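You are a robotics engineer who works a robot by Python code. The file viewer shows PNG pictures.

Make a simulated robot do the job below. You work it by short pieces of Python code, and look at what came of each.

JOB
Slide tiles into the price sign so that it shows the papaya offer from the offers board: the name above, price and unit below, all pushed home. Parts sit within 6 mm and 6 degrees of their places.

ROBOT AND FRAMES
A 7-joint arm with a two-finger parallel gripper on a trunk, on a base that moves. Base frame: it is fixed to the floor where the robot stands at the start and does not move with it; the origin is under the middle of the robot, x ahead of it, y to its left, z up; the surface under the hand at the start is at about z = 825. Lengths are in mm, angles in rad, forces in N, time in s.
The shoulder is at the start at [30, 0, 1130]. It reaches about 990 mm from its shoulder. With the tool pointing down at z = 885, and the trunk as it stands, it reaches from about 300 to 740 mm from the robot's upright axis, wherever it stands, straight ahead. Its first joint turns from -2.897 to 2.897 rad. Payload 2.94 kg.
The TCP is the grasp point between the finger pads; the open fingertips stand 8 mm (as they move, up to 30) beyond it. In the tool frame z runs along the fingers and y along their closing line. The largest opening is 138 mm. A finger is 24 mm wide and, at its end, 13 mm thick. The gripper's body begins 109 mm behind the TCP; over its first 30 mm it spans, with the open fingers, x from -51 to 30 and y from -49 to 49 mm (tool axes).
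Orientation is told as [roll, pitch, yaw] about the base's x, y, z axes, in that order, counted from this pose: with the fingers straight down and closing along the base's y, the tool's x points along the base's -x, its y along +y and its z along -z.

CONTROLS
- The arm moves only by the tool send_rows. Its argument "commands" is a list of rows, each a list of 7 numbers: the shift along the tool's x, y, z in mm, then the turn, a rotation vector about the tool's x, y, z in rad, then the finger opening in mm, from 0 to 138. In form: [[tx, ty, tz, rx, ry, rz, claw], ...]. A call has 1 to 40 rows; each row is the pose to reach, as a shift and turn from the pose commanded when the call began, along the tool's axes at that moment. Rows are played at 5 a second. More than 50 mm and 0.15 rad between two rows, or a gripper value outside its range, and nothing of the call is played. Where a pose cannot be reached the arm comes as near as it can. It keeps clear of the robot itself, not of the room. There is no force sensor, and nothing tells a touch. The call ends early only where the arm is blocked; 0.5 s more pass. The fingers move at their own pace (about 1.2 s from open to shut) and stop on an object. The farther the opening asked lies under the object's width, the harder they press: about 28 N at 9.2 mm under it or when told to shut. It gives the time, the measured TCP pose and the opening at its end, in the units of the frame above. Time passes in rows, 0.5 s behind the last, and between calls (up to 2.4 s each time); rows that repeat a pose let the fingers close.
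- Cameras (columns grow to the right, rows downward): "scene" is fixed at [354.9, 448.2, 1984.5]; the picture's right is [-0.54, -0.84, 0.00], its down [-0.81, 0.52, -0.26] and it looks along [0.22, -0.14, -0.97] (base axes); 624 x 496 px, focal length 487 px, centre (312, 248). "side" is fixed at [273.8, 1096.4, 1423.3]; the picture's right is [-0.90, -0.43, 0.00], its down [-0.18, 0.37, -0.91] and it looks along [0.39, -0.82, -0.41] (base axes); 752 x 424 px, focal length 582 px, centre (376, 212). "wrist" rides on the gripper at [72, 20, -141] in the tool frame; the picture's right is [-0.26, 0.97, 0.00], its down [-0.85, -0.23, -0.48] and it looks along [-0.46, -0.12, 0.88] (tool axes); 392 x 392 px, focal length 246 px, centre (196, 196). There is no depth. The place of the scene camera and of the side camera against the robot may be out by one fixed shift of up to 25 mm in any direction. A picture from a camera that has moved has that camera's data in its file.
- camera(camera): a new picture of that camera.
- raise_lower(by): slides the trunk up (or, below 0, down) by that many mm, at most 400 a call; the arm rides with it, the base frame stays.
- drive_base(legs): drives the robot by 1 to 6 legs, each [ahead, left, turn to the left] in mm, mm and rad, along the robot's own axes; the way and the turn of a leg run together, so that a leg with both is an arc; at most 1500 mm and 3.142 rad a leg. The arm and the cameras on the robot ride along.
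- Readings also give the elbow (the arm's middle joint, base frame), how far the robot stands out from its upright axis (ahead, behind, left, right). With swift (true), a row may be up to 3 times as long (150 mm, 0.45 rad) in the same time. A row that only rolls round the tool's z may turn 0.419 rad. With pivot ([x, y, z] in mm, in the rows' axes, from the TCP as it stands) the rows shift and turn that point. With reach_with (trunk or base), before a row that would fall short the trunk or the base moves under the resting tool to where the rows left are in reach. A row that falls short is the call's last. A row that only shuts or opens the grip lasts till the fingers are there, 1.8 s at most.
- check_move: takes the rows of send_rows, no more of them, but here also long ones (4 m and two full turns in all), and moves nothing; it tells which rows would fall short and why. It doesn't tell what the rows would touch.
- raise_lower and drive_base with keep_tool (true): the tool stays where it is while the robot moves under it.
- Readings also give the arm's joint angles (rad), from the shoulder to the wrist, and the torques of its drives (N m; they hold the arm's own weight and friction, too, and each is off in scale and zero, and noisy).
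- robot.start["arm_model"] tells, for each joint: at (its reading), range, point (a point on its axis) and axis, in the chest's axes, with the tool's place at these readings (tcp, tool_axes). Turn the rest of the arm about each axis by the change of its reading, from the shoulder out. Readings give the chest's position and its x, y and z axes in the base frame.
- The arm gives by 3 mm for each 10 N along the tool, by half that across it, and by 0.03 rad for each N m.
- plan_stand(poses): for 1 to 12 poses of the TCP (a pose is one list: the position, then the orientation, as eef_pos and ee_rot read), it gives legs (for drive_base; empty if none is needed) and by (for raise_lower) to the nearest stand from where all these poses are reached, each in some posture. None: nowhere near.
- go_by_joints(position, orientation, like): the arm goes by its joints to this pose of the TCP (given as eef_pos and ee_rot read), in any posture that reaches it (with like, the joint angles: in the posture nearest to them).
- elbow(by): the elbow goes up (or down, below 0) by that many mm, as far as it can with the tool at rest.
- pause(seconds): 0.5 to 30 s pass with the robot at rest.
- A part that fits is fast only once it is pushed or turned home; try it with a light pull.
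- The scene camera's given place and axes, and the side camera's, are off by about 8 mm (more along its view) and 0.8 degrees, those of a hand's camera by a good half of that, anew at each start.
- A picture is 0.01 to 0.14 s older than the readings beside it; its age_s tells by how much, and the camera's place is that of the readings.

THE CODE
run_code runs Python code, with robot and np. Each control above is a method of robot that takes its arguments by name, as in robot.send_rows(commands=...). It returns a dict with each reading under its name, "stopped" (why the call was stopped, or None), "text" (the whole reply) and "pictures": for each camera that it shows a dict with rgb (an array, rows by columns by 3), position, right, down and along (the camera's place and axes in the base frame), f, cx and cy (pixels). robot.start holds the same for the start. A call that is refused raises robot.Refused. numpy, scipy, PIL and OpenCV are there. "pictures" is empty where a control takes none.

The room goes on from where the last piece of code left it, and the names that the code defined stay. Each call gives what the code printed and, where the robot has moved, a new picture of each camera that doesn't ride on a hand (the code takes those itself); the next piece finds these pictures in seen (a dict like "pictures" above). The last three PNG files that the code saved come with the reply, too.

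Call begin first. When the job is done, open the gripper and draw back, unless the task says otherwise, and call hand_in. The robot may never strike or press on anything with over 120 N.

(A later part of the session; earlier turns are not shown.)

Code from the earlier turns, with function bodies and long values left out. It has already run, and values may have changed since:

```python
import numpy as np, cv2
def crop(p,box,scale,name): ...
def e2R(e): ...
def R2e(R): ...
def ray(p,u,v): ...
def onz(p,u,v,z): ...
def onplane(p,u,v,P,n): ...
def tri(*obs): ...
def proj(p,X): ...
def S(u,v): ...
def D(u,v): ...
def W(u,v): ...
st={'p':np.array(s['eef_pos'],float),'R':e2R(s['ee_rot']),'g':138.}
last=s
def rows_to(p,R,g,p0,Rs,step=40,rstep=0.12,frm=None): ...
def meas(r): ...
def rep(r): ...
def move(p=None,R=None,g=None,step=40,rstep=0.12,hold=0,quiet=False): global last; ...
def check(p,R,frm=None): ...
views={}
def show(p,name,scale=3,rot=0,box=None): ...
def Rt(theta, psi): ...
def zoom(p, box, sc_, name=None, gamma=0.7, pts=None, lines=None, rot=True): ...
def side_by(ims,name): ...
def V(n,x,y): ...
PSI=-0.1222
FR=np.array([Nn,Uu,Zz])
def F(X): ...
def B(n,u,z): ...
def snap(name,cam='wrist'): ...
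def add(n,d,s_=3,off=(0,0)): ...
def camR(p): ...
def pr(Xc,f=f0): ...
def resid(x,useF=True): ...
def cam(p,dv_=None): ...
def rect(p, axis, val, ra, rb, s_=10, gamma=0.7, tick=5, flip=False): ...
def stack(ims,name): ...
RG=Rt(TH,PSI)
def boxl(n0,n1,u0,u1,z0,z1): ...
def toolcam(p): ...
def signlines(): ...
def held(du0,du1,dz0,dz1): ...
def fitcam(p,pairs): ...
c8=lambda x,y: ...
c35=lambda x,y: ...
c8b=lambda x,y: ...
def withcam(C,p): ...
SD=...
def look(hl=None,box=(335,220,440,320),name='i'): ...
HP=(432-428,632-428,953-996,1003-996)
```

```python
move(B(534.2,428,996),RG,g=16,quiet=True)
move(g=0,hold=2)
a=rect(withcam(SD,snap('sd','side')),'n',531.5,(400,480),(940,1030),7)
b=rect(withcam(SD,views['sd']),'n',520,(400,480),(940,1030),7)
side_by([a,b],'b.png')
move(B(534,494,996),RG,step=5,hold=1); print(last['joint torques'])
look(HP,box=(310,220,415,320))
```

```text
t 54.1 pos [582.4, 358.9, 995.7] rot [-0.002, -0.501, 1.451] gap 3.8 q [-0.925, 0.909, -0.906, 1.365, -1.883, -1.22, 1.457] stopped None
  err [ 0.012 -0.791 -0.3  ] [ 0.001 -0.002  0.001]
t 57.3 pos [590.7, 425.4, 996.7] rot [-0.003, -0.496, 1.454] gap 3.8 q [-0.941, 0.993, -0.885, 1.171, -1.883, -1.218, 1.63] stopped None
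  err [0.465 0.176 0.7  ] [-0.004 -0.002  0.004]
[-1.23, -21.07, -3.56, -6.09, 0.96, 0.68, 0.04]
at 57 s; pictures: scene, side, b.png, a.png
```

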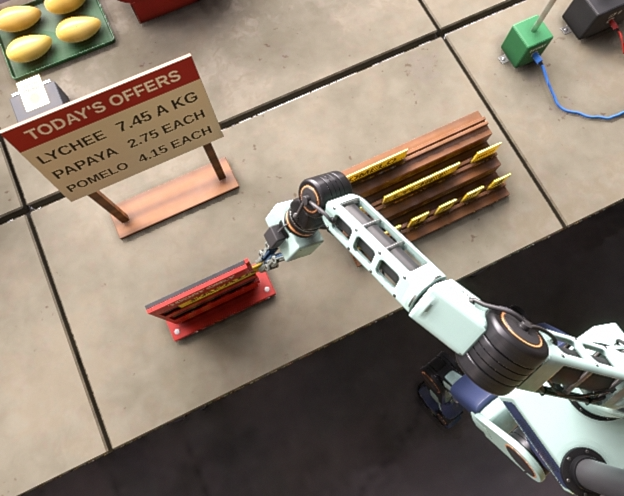

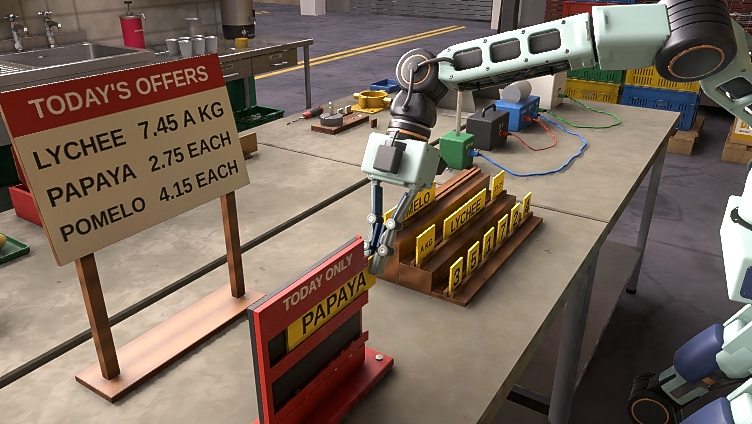

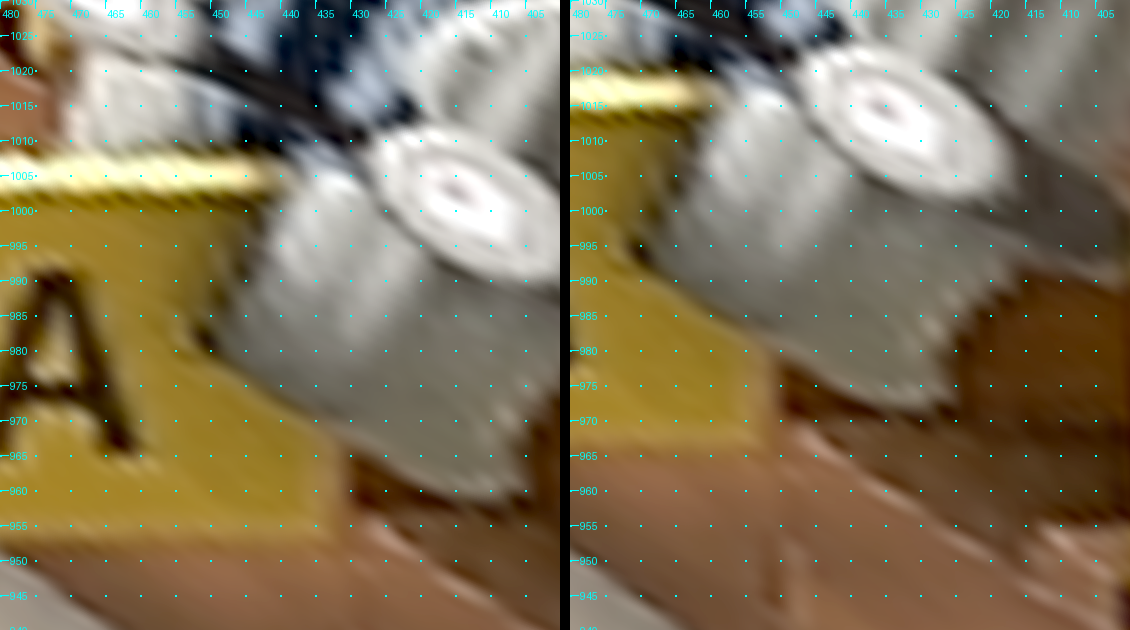

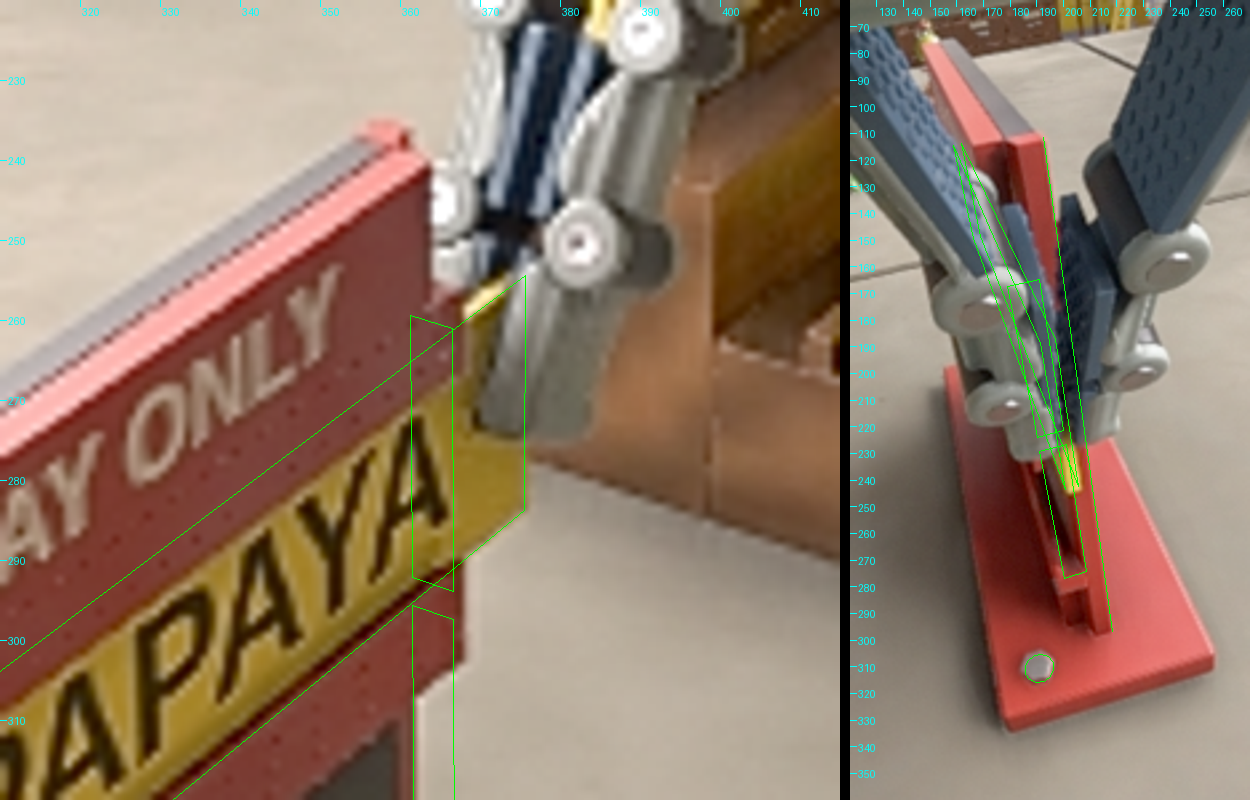

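```python
RP=Rt(0.7,PSI)
move(g=18,hold=1,quiet=True)
move(B(534,455,996),RG,step=20,quiet=True)
move(B(550.2,455,987),RP,g=30,step=10,hold=2,quiet=True)
move(B(550.2,468,987),RP,step=5,hold=1)
def tilebox(u0,u1,z0,z1): return boxl(532,536,u0,u1,z0,z1)
def look2(L=None,box=(300,220,405,320),wb=(130,130,250,290)):
    a=zoom(withcam(SD,snap('sd','side')),box,8,rot=False,lines=(L or [])[:1])
    pv=snap('w');b=zoom(toolcam(pv),wb,8*(box[3]-box[1])/(wb[3]-wb[1]),lines=(L or []))
    side_by([a,b],'a.png')
look2()
```

```text
t 61.0 pos [602.3, 397.6, 987.1] rot [0.001, -0.696, 1.445] gap 30.0 q [-0.843, 0.949, -0.798, 1.339, -1.684, -1.185, 1.349] stopped None
  err [-0.844  0.157  0.1  ] [-0.004  0.001 -0.003]
at 61 s; pictures: scene, side, a.png
```

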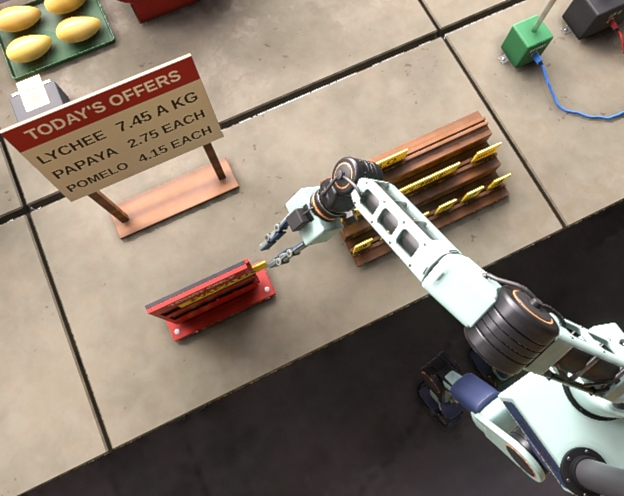

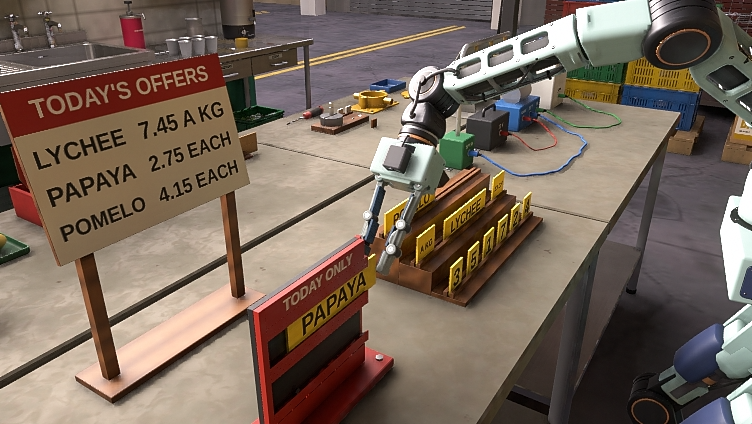

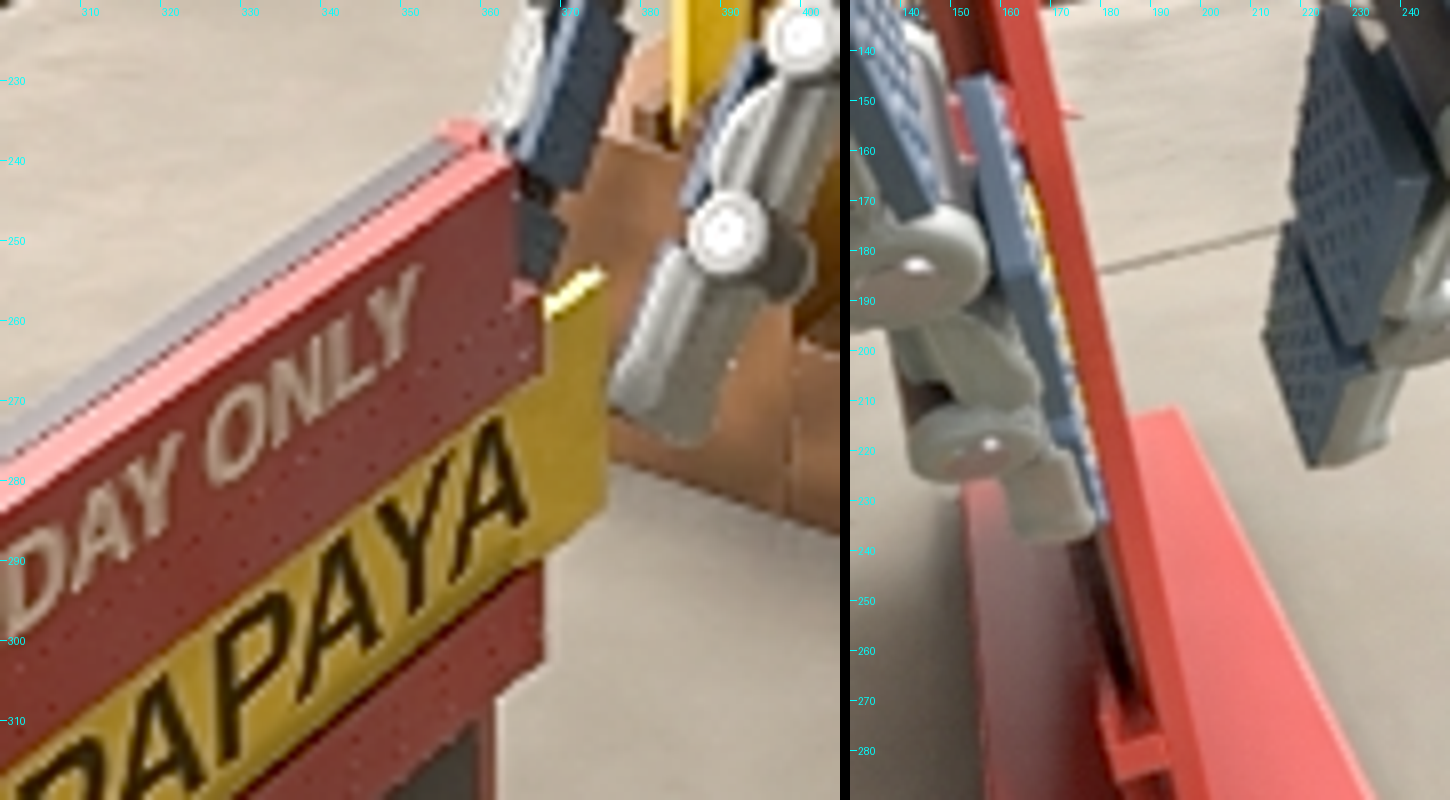

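```python
def rectarr(p,n,ur,zr,s_=4):
    a=np.arange(ur[0],ur[1],1/s_);b=np.arange(zr[1],zr[0],-1/s_);A,Bb=np.meshgrid(a,b)
    X=np.stack([np.full_like(A,n),A,Bb],-1).reshape(-1,3)@FR
    uv=proj(p,X).reshape(A.shape+(2,)).astype(np.float32)-0.5
    return cv2.remap(p['rgb'],uv[...,0],uv[...,1],cv2.INTER_CUBIC)
ref=rectarr(withcam(SD,views['sd']),532,(570,690),(966,994))[...,1].astype(np.float32)
def track(ref,u0,zr):
    im=rectarr(withcam(SD,snap('sd','side')),532,(500,760),(zr[0]-3,zr[1]+3))[...,1].astype(np.float32)
    m=cv2.matchTemplate(im,ref,cv2.TM_CCOEFF_NORMED);j,i=np.unravel_index(m.argmax(),m.shape)
    return 500+i/4-u0,3-j/4,float(m.max())
for u in (485,500,505):
    move(B(550.2,u,987),RP,step=3,hold=1,quiet=True); print(u,F(last['eef_pos']),track(ref,570,(966,994)),last['joint torques'])
look2(box=(250,230,400,370))
```

```text
485 [551.289 485.017 986.7  ] (np.float64(16.5), np.float64(0.0), 0.9700536727905273) [-2.26, -21.95, -3.94, -6.02, 1.09, 0.08, 0.09]
500 [550.711 498.749 987.1  ] (np.float64(31.5), np.float64(0.0), 0.9719813466072083) [-1.73, -21.52, -3.18, -6.01, 1.03, 0.09, 0.05]
505 [551.542 504.291 986.4  ] (np.float64(36.0), np.float64(0.0), 0.9713670611381531) [-1.47, -21.4, -3.67, -6.32, 1.09, 0.12, 0.08]
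at 65 s; pictures: scene, side
```

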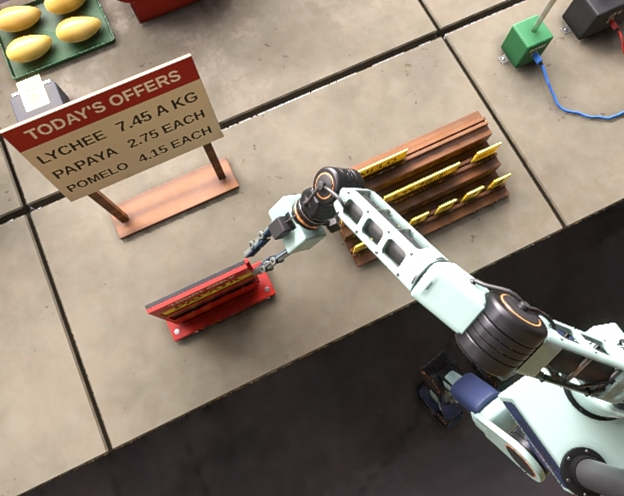

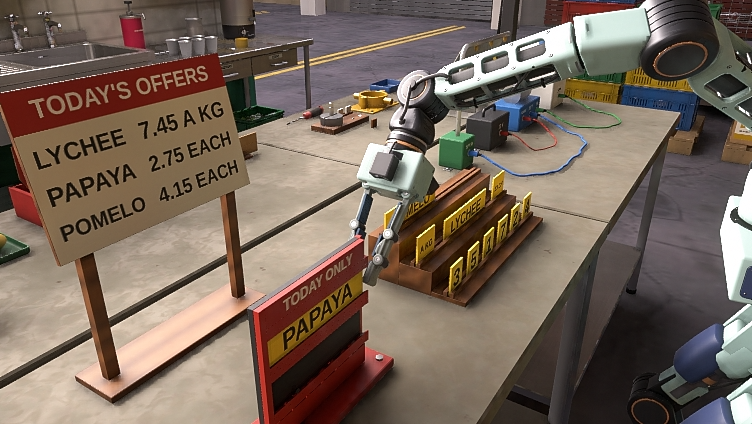

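```python
for u in (506.5,508):
    move(B(550.2,u,987),RP,step=3,hold=1,quiet=True); print(u,F(last['eef_pos']),track(ref,570,(966,994)),last['joint torques'],last['finger_gap'])
look2(box=(250,230,400,370))
rect(withcam(SD,views['sd']),'n',532,(510,760),(930,1030),5,tick=10).save('b.png')
```

```text
506.5 [550.478 505.571 987.   ] (np.float64(37.25), np.float64(0.0), 0.9641900062561035) [-1.89, -21.15, -3.42, -6.31, 0.99, 0.11, 0.12] 30.0
508 [551.061 505.744 987.2  ] (np.float64(37.75), np.float64(0.25), 0.972092866897583) [-2.12, -21.65, -3.06, -7.39, 1.48, 0.18, 0.2] 30.0
at 66 s; pictures: scene, side, b.png
```

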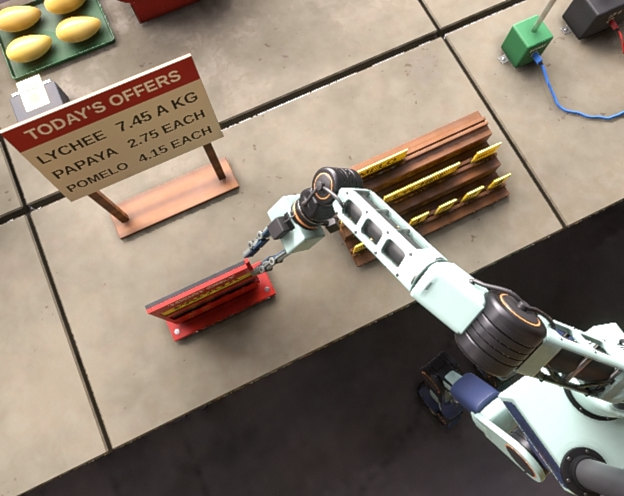

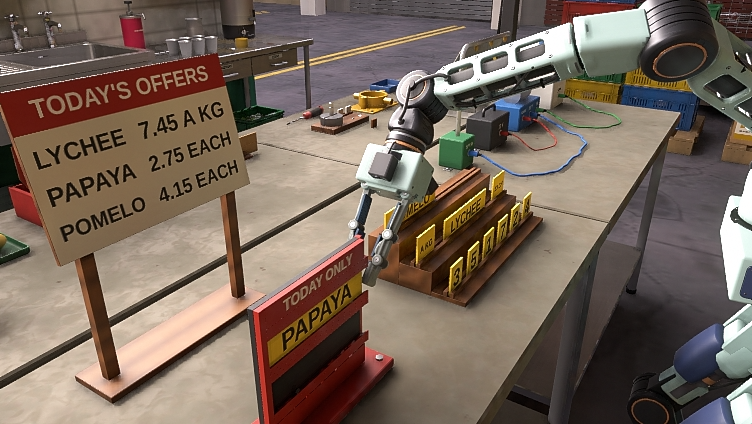

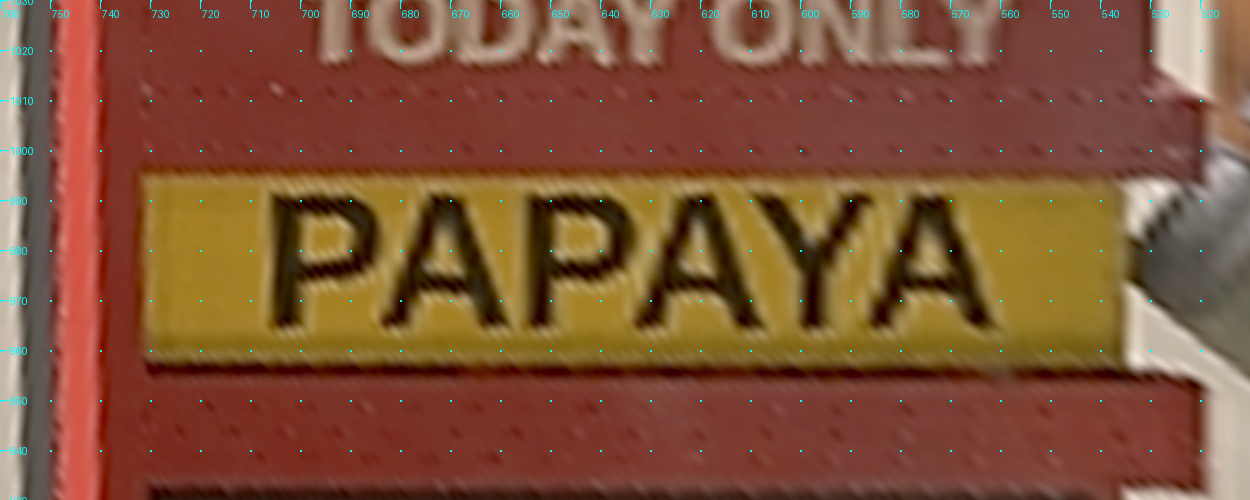

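```python
move(B(550.2,509.3,987),RP,step=3,hold=1,quiet=True); print(F(last['eef_pos']),track(ref,570,(966,994)),last['joint torques'])
move(B(550.2,470,987),RP,step=10,quiet=True); print(track(ref,570,(966,994)))
move(B(530,420,1050),RG,g=20,quiet=True)
# digit 2: right edge u=-51.4, top z=891; tip centre 4 mm in from the right edge
move(B(502.5,-59,1030),RG,quiet=True)
move(B(502.5,-59,930),RG,step=25,hold=2)
pv=snap('d2a'); p=toolcam(pv)
zoom(p,(110,100,290,392),3.5,'a.png',lines=boxl(500.5,504.5,-51.4,-6.4,841,891)+boxl(500.5,504.5,-126.4,-81.4,841,891))
stack([rect(q,'z',891,(-110,80),(490,515),6,tick=5) for q in (p,cam(pv))],'b.png')
```

```text
[551.049 505.843 987.3  ] (np.float64(37.75), np.float64(0.25), 0.9712956547737122) [-3.47, -22.02, -2.71, -7.55, 1.67, 0.18, 0.16]
(np.float64(37.5), np.float64(0.25), 0.9698830842971802)
t 72.8 pos [491.5, -119.6, 929.2] rot [-0.002, -0.5, 1.448] gap 20.0 q [-0.15, 0.89, -0.951, 1.735, -2.026, -1.429, 0.463] stopped None
  err [-0.061  0.213 -0.8  ] [-0.    -0.002 -0.002]
at 73 s; pictures: scene, side, a.png, b.png
```

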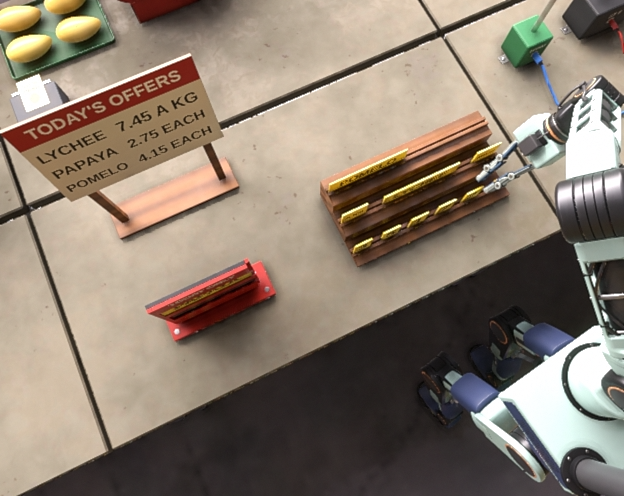

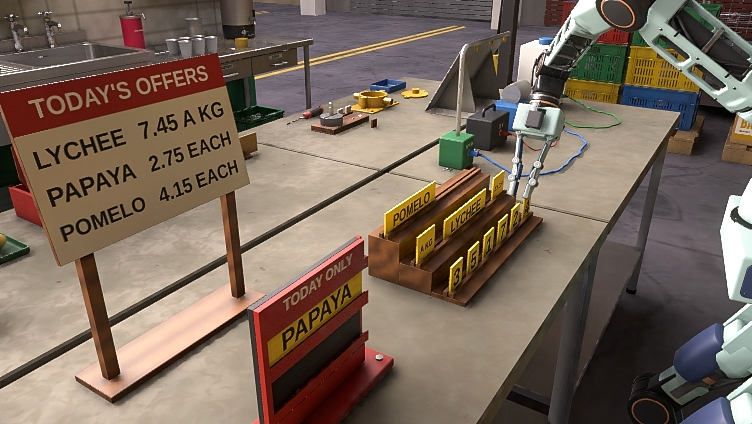

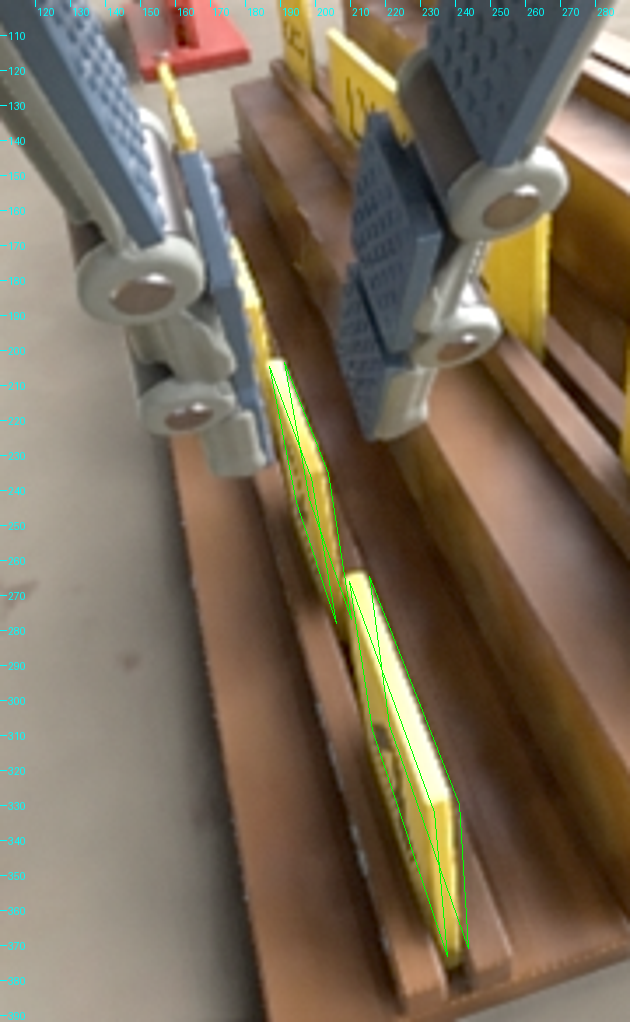

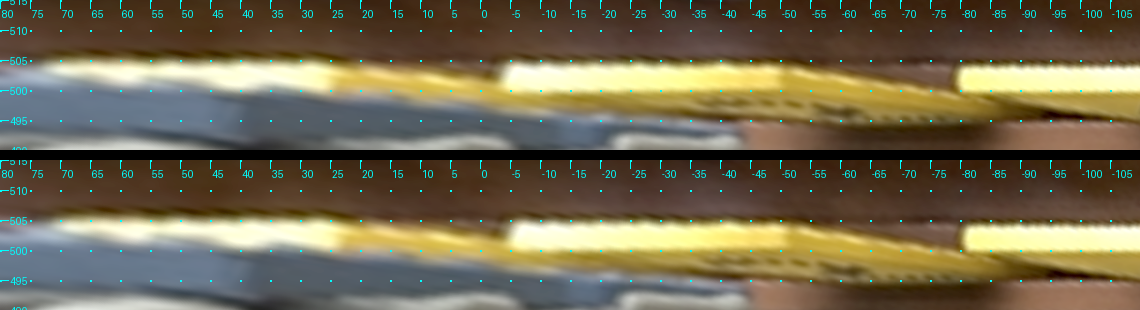

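```python
def pick(n,uR,ztop,wd,ht,cover=17.5,name='k'):
    u=uR+cover-24.4; z=ztop-4
    move(B(n,u,z),RG,g=16,step=12,hold=2,quiet=True)
    H=(uR-u,uR+wd-u,ztop-ht-z,ztop-z)
    a=zoom(toolcam(snap(name+'0')),(160,150,240,290),7,lines=held(*H))
    move(g=0,hold=2)
    b=zoom(toolcam(snap(name+'1')),(160,150,240,290),7)
    move(B(n,u,z+24),RG,step=8,hold=1)
    c=zoom(toolcam(snap(name+'2')),(160,150,240,290),7,lines=held(*H))
    side_by([a,b,c],'a.png'); return H
H2=pick(502.2,-50,891,45,60); print(H2)
zoom(snap('sd','side'),(470,160,560,260),8,'b.png',rot=False)
```

```text
t 75.3 pos [491.4, -119.2, 888.0] rot [0.001, -0.5, 1.447] gap 3.9 q [-0.131, 0.967, -0.911, 1.744, -1.962, -1.384, 0.41] stopped None
  err [-0.119 -1.508  1.   ] [ 0.     0.001 -0.001]
t 76.3 pos [491.9, -119.0, 910.6] rot [-0.002, -0.5, 1.447] gap 3.9 q [-0.147, 0.923, -0.935, 1.74, -1.995, -1.408, 0.44] stopped None
  err [ 0.381 -1.308 -0.4  ] [-0.    -0.002 -0.003]
(6.899999999999999, 51.9, -56, 4)
at 76 s; pictures: scene, side, a.png, b.png
```

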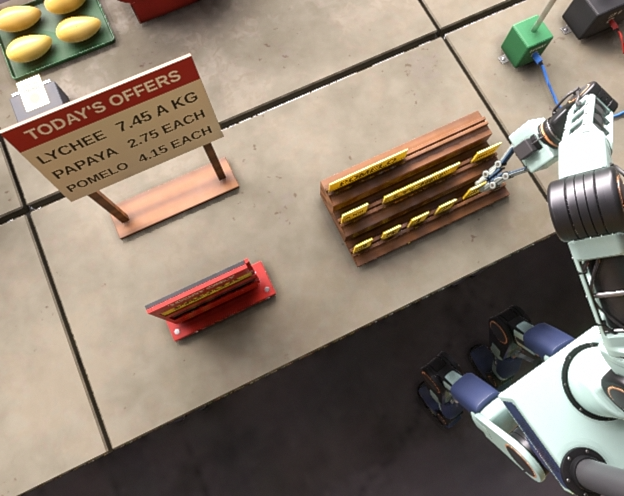

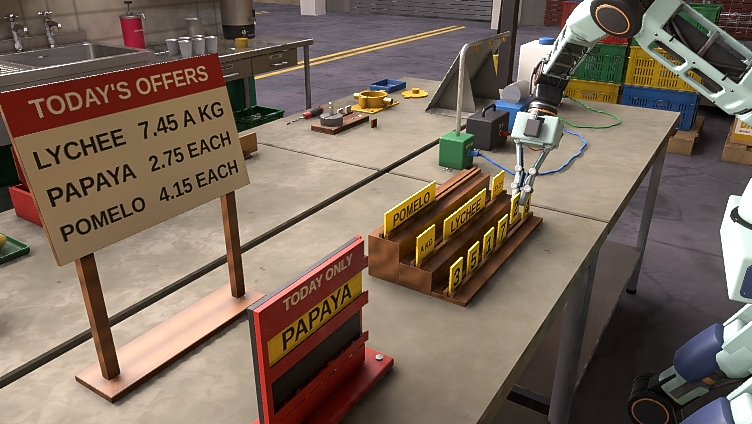

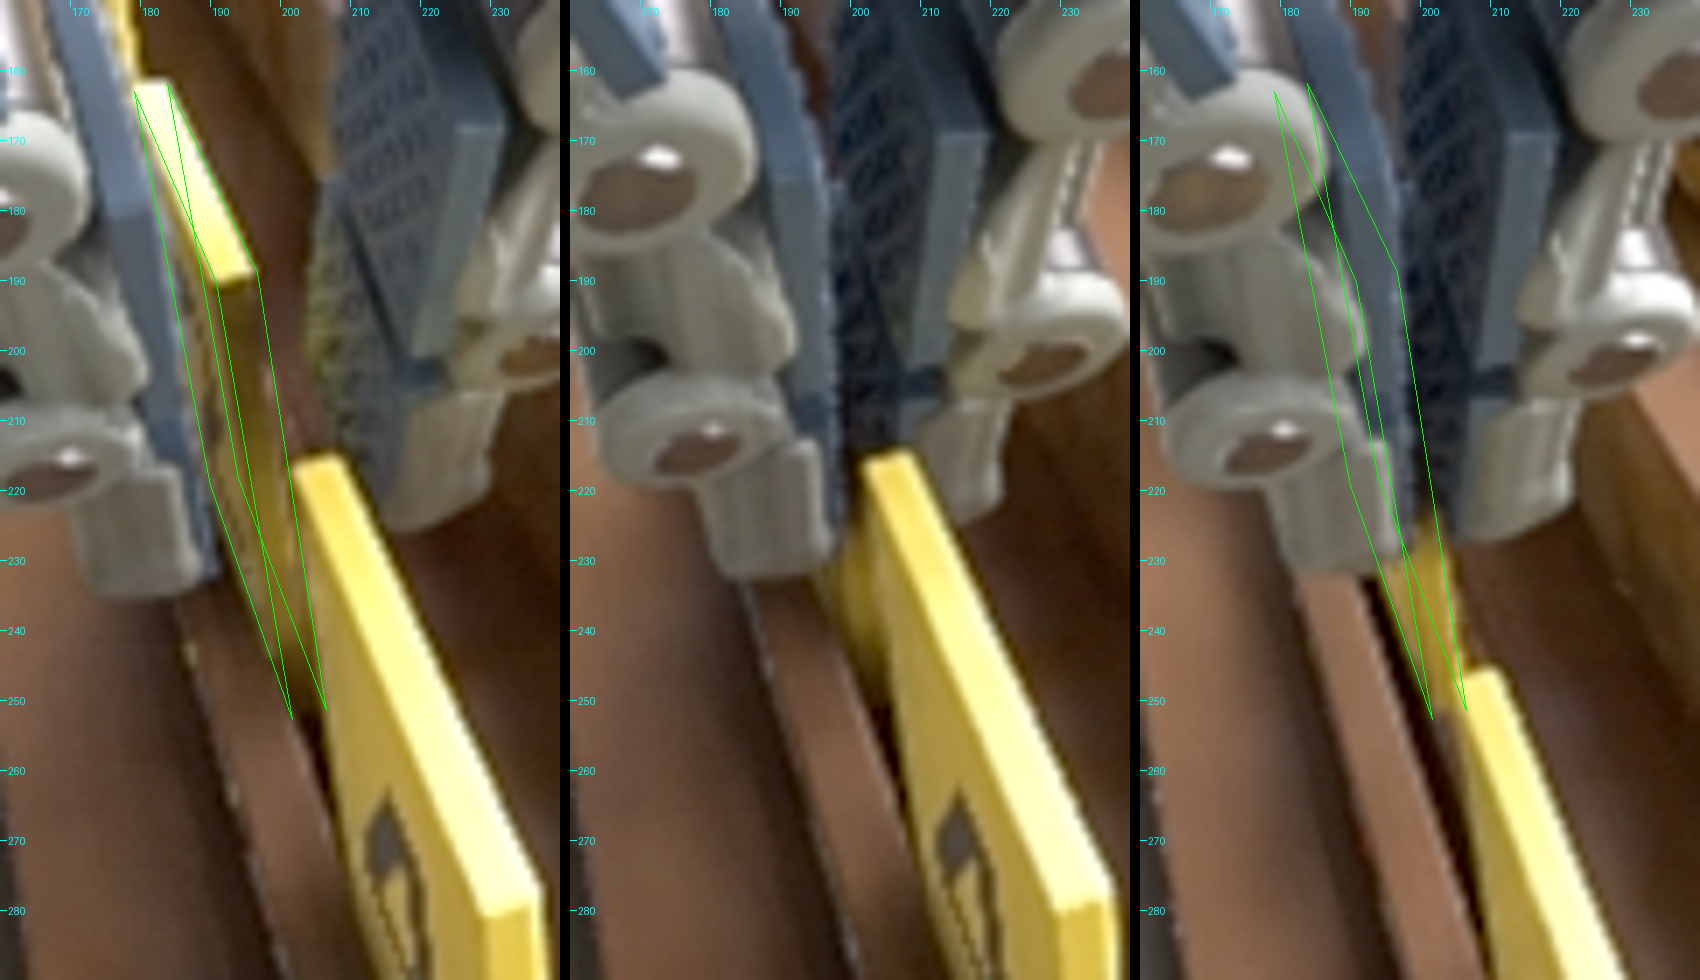

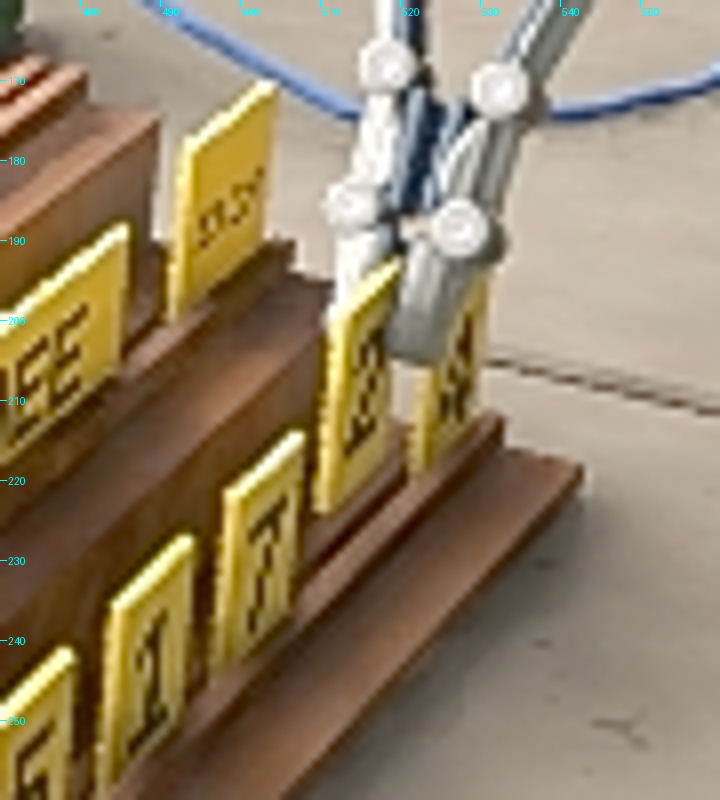

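```python
def carry(H,zt=937.8,n=533.8,zsafe=1020):
    n0,u0,z0=F(st['p'])
    move(B(n0,u0,zsafe),RG,step=25,quiet=True)
    move(B(n,526-H[1]-25,zsafe),RG,step=35,quiet=True)
    move(B(n,526-H[1]-25,zt),RG,step=20,quiet=True)
    move(B(n,526-H[1]-6,zt),RG,step=7,hold=2)
carry(H2)
look(H2,box=(335,260,420,360))
rect(withcam(SD,views['sd']),'n',532,(455,560),(865,965),8,tick=5).save('b.png')
```

```text
t 83.5 pos [587.1, 399.4, 938.3] rot [-0.001, -0.498, 1.449] gap 3.9 q [-0.93, 1.026, -0.852, 1.3, -1.813, -1.141, 1.48] stopped None
  err [ 0.221 -0.141  0.5  ] [-0.002 -0.001 -0.   ]
at 84 s; pictures: scene, side, a.png, b.png
```

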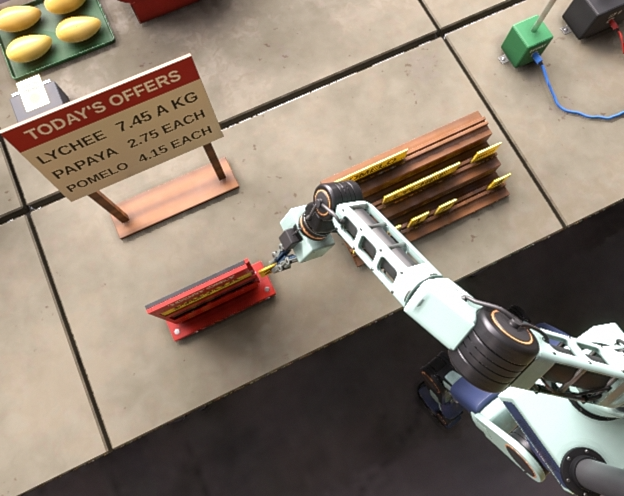

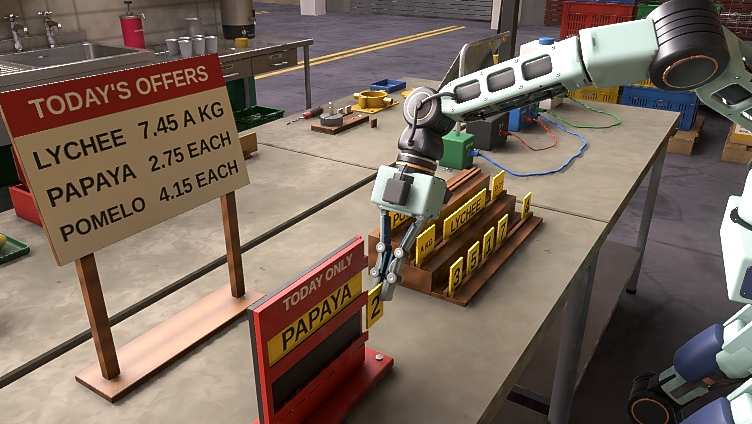

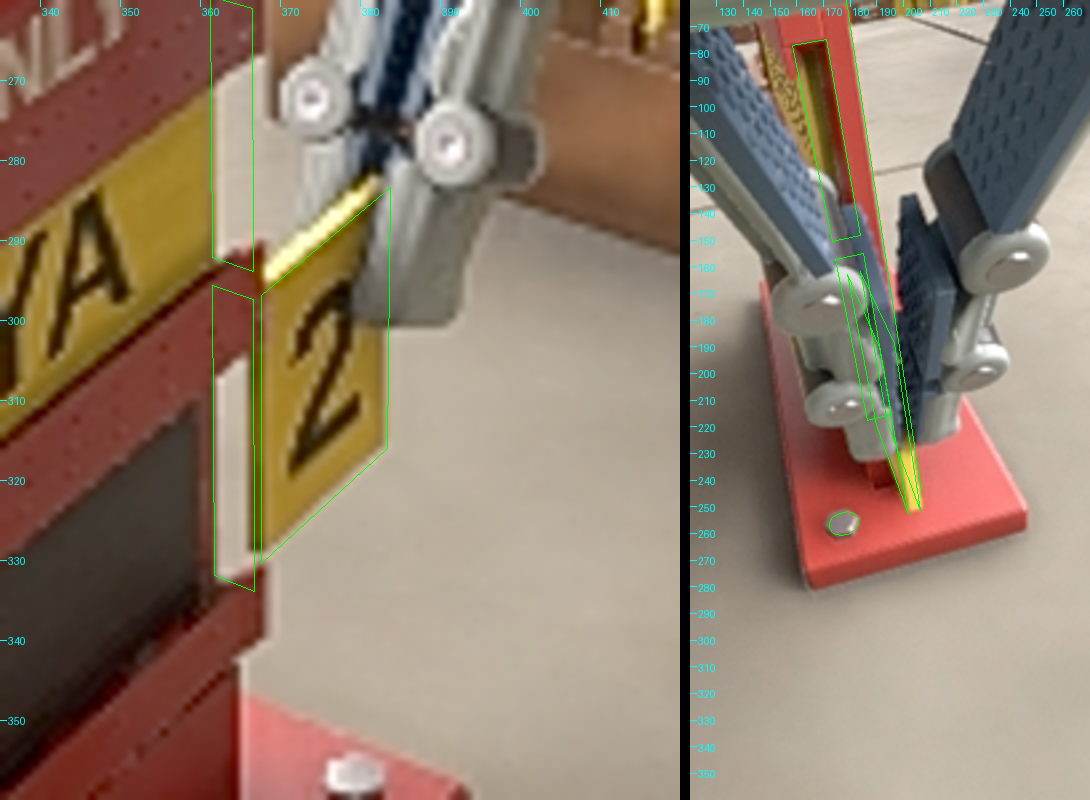

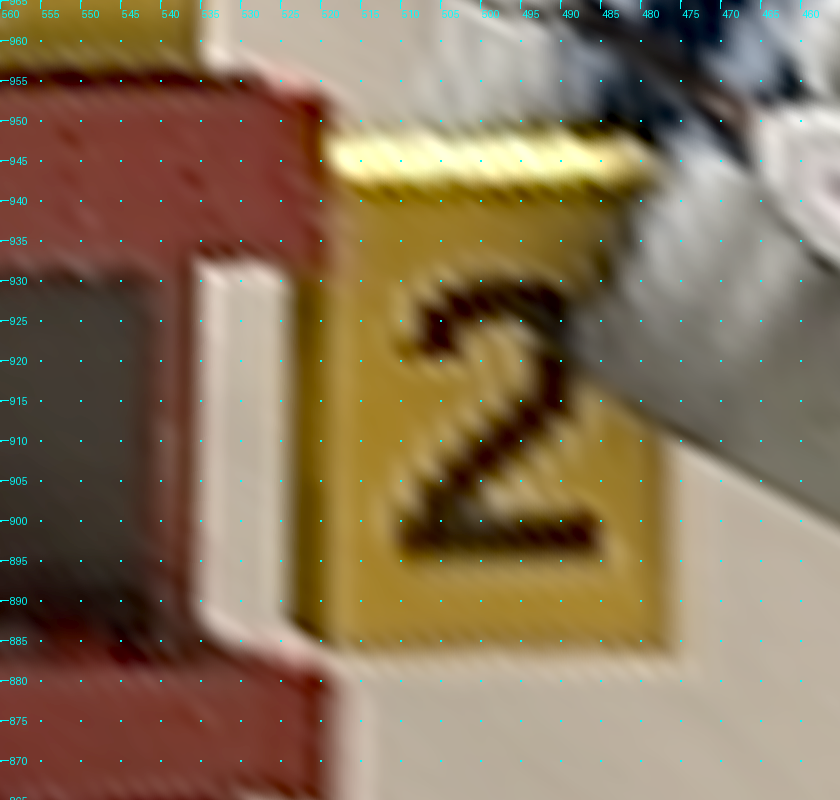

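```python
move(B(533.8,484,937.5),RG,step=2.5,hold=1); print(last['joint torques'])
a=rect(withcam(SD,snap('sd','side')),'n',532,(465,580),(865,965),6,tick=5)
move(B(533.8,499.5,937.5),RG,step=2.5,hold=1); print(last['joint torques'])
look(H2,box=(335,260,420,360))
side_by([a,rect(withcam(SD,views['sd']),'n',532,(465,580),(865,965),6,tick=5)],'b.png')
```

```text
t 85.2 pos [589.4, 414.7, 939.2] rot [-0.001, -0.498, 1.451] gap 3.9 q [-0.934, 1.045, -0.848, 1.253, -1.815, -1.14, 1.52] stopped None
  err [ 0.583 -0.623  1.7  ] [-0.002 -0.001  0.002]
[-1.81, -22.0, -4.18, -5.49, 0.85, 0.33, 0.05]
t 86.9 pos [591.2, 430.9, 936.0] rot [-0.001, -0.498, 1.451] gap 3.9 q [-0.935, 1.066, -0.845, 1.203, -1.819, -1.14, 1.564] stopped None
  err [ 0.494  0.193 -1.5  ] [-0.002 -0.001  0.002]
[-2.26, -22.44, -4.15, -5.48, 0.82, 0.46, 0.07]
at 87 s; pictures: scene, side, a.png, b.png
```

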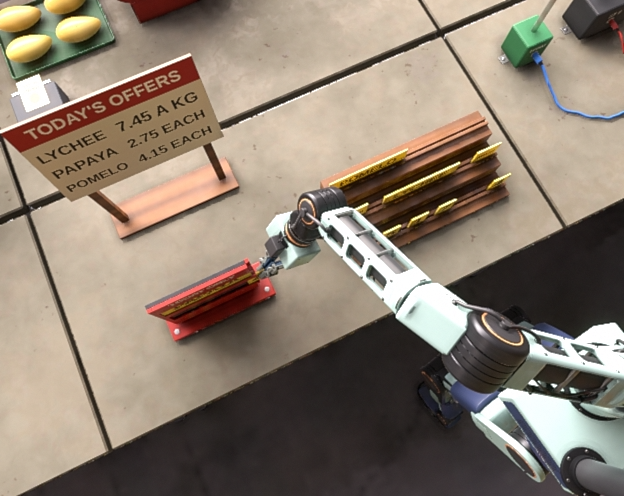

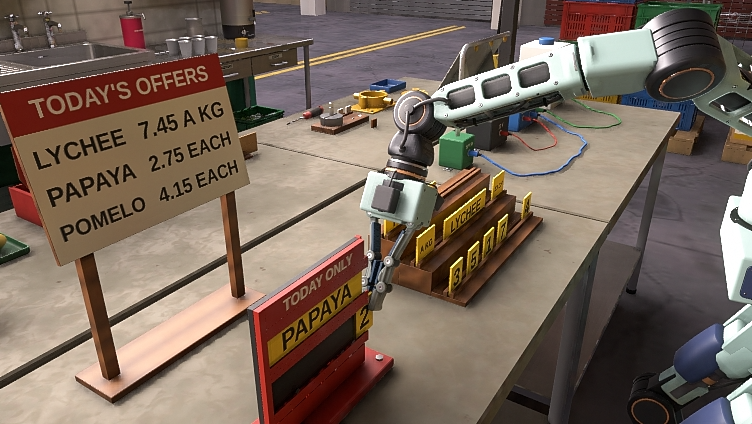

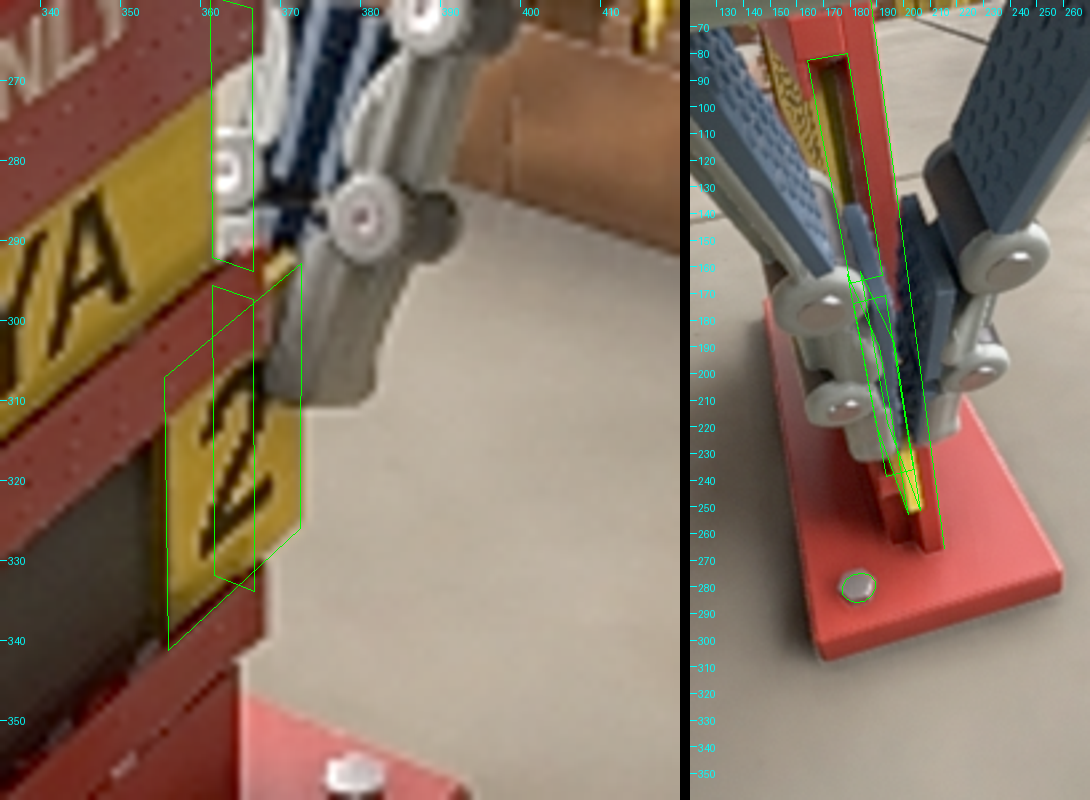

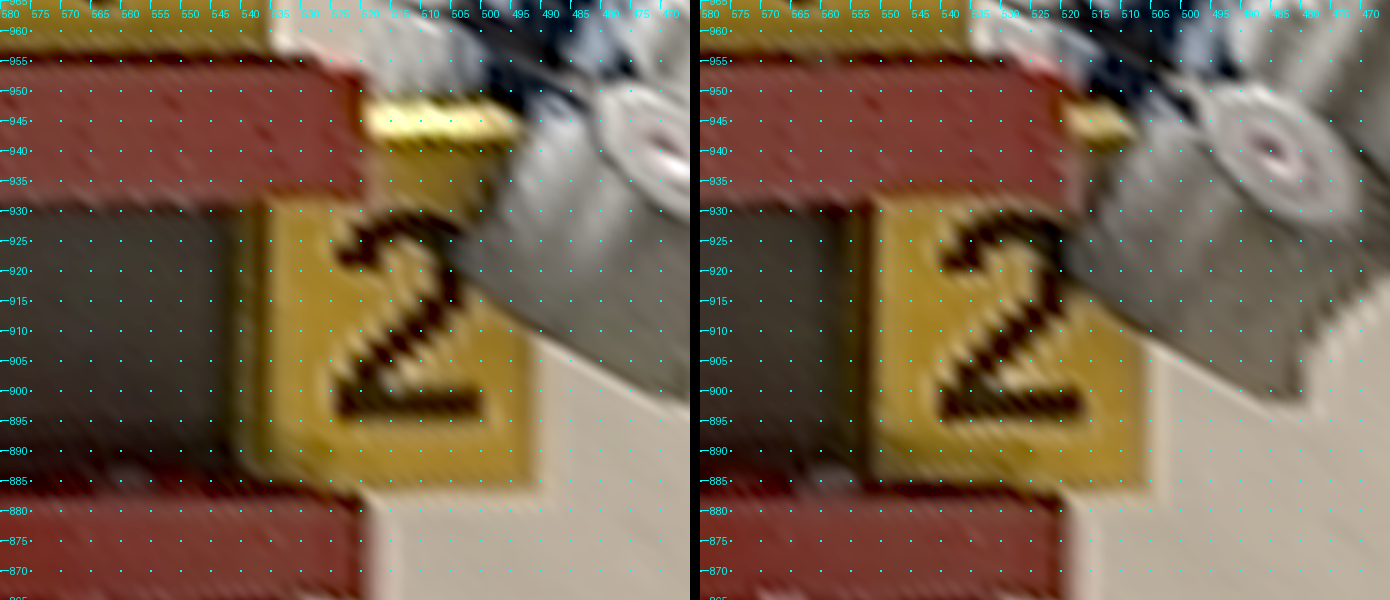

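```python
move(B(533.8,500.7,937.5),RG,step=2.5,quiet=True)
move(g=13,hold=2)
look2(box=(335,260,420,360))
rect(withcam(SD,views['sd']),'n',532,(465,580),(865,965),6,tick=5).save('b.png')
```

```text
t 88.3 pos [590.9, 430.7, 937.0] rot [-0.001, -0.498, 1.451] gap 13.1 q [-0.935, 1.068, -0.843, 1.199, -1.819, -1.141, 1.566] stopped None
  err [ 0.047 -1.198 -0.5  ] [-0.002 -0.001  0.002]
at 88 s; pictures: scene, side, a.png, b.png
```

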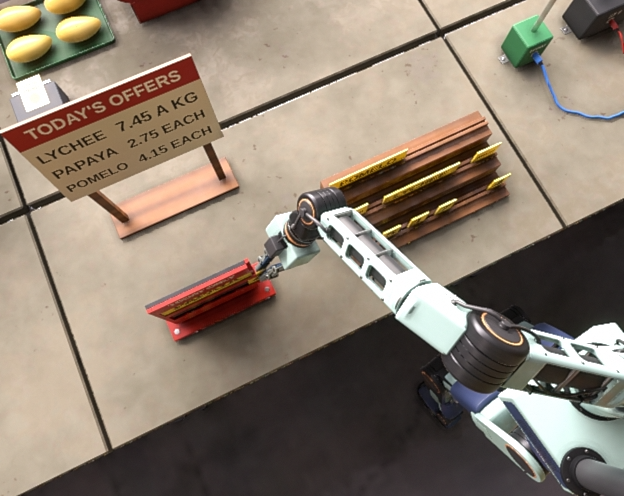

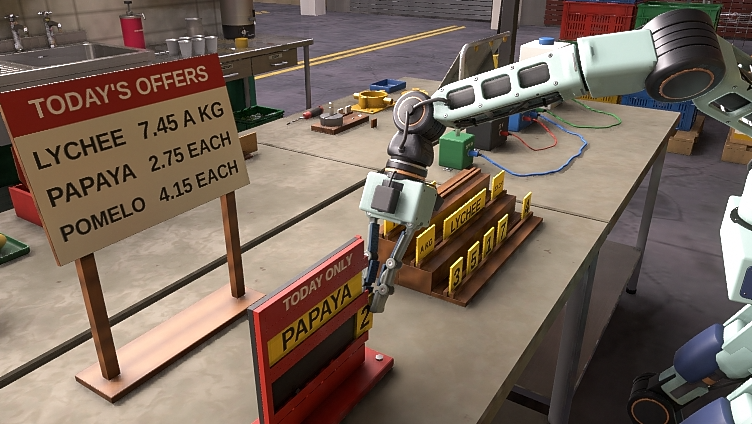

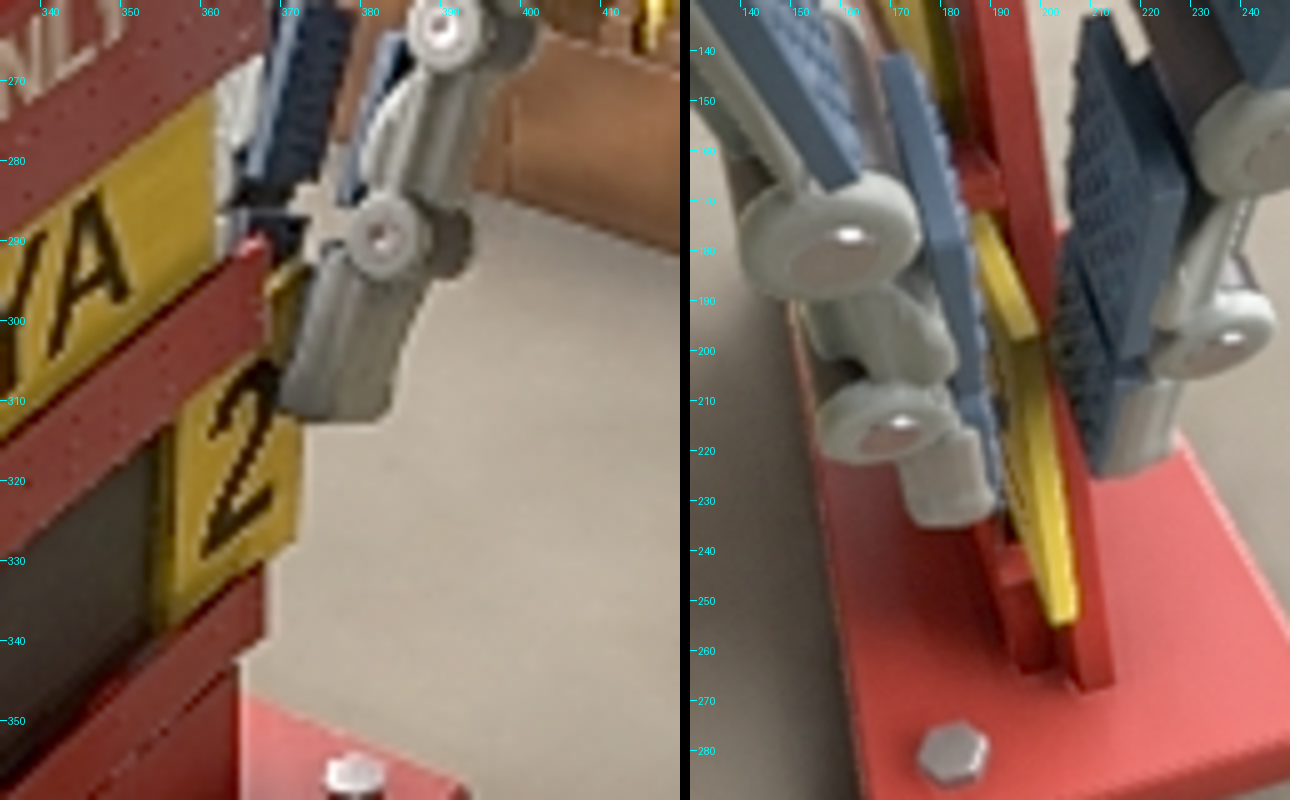

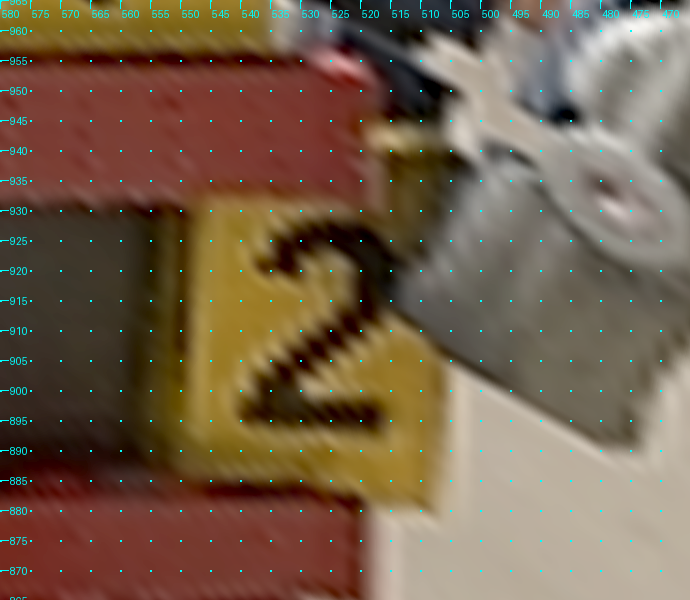

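```python
def push(u_end,u_back=462,z=926,mid=None):
    move(B(533.8,u_back,937.5),RG,step=10,quiet=True)
    move(B(550.2,u_back,z),RP,g=30,step=10,hold=2,quiet=True)
    for u in (mid or [])+[u_end]:
        move(B(550.2,u,z),RP,step=3,hold=1,quiet=True); print(u,F(last['eef_pos']),last['joint torques'])
push(490,mid=[472])
a=rect(withcam(SD,snap('sd','side')),'n',532,(485,600),(865,965),6,tick=5)
look2(box=(335,260,420,360)); a.save('b.png')
```

```text
472 [550.988 471.882 924.6  ] [-1.53, -21.78, -3.52, -5.58, 0.98, -0.11, 0.06]
490 [550.591 489.062 925.9  ] [-1.89, -21.57, -3.48, -6.03, 0.92, 0.01, 0.13]
at 93 s; pictures: scene, side, a.png, b.png
```

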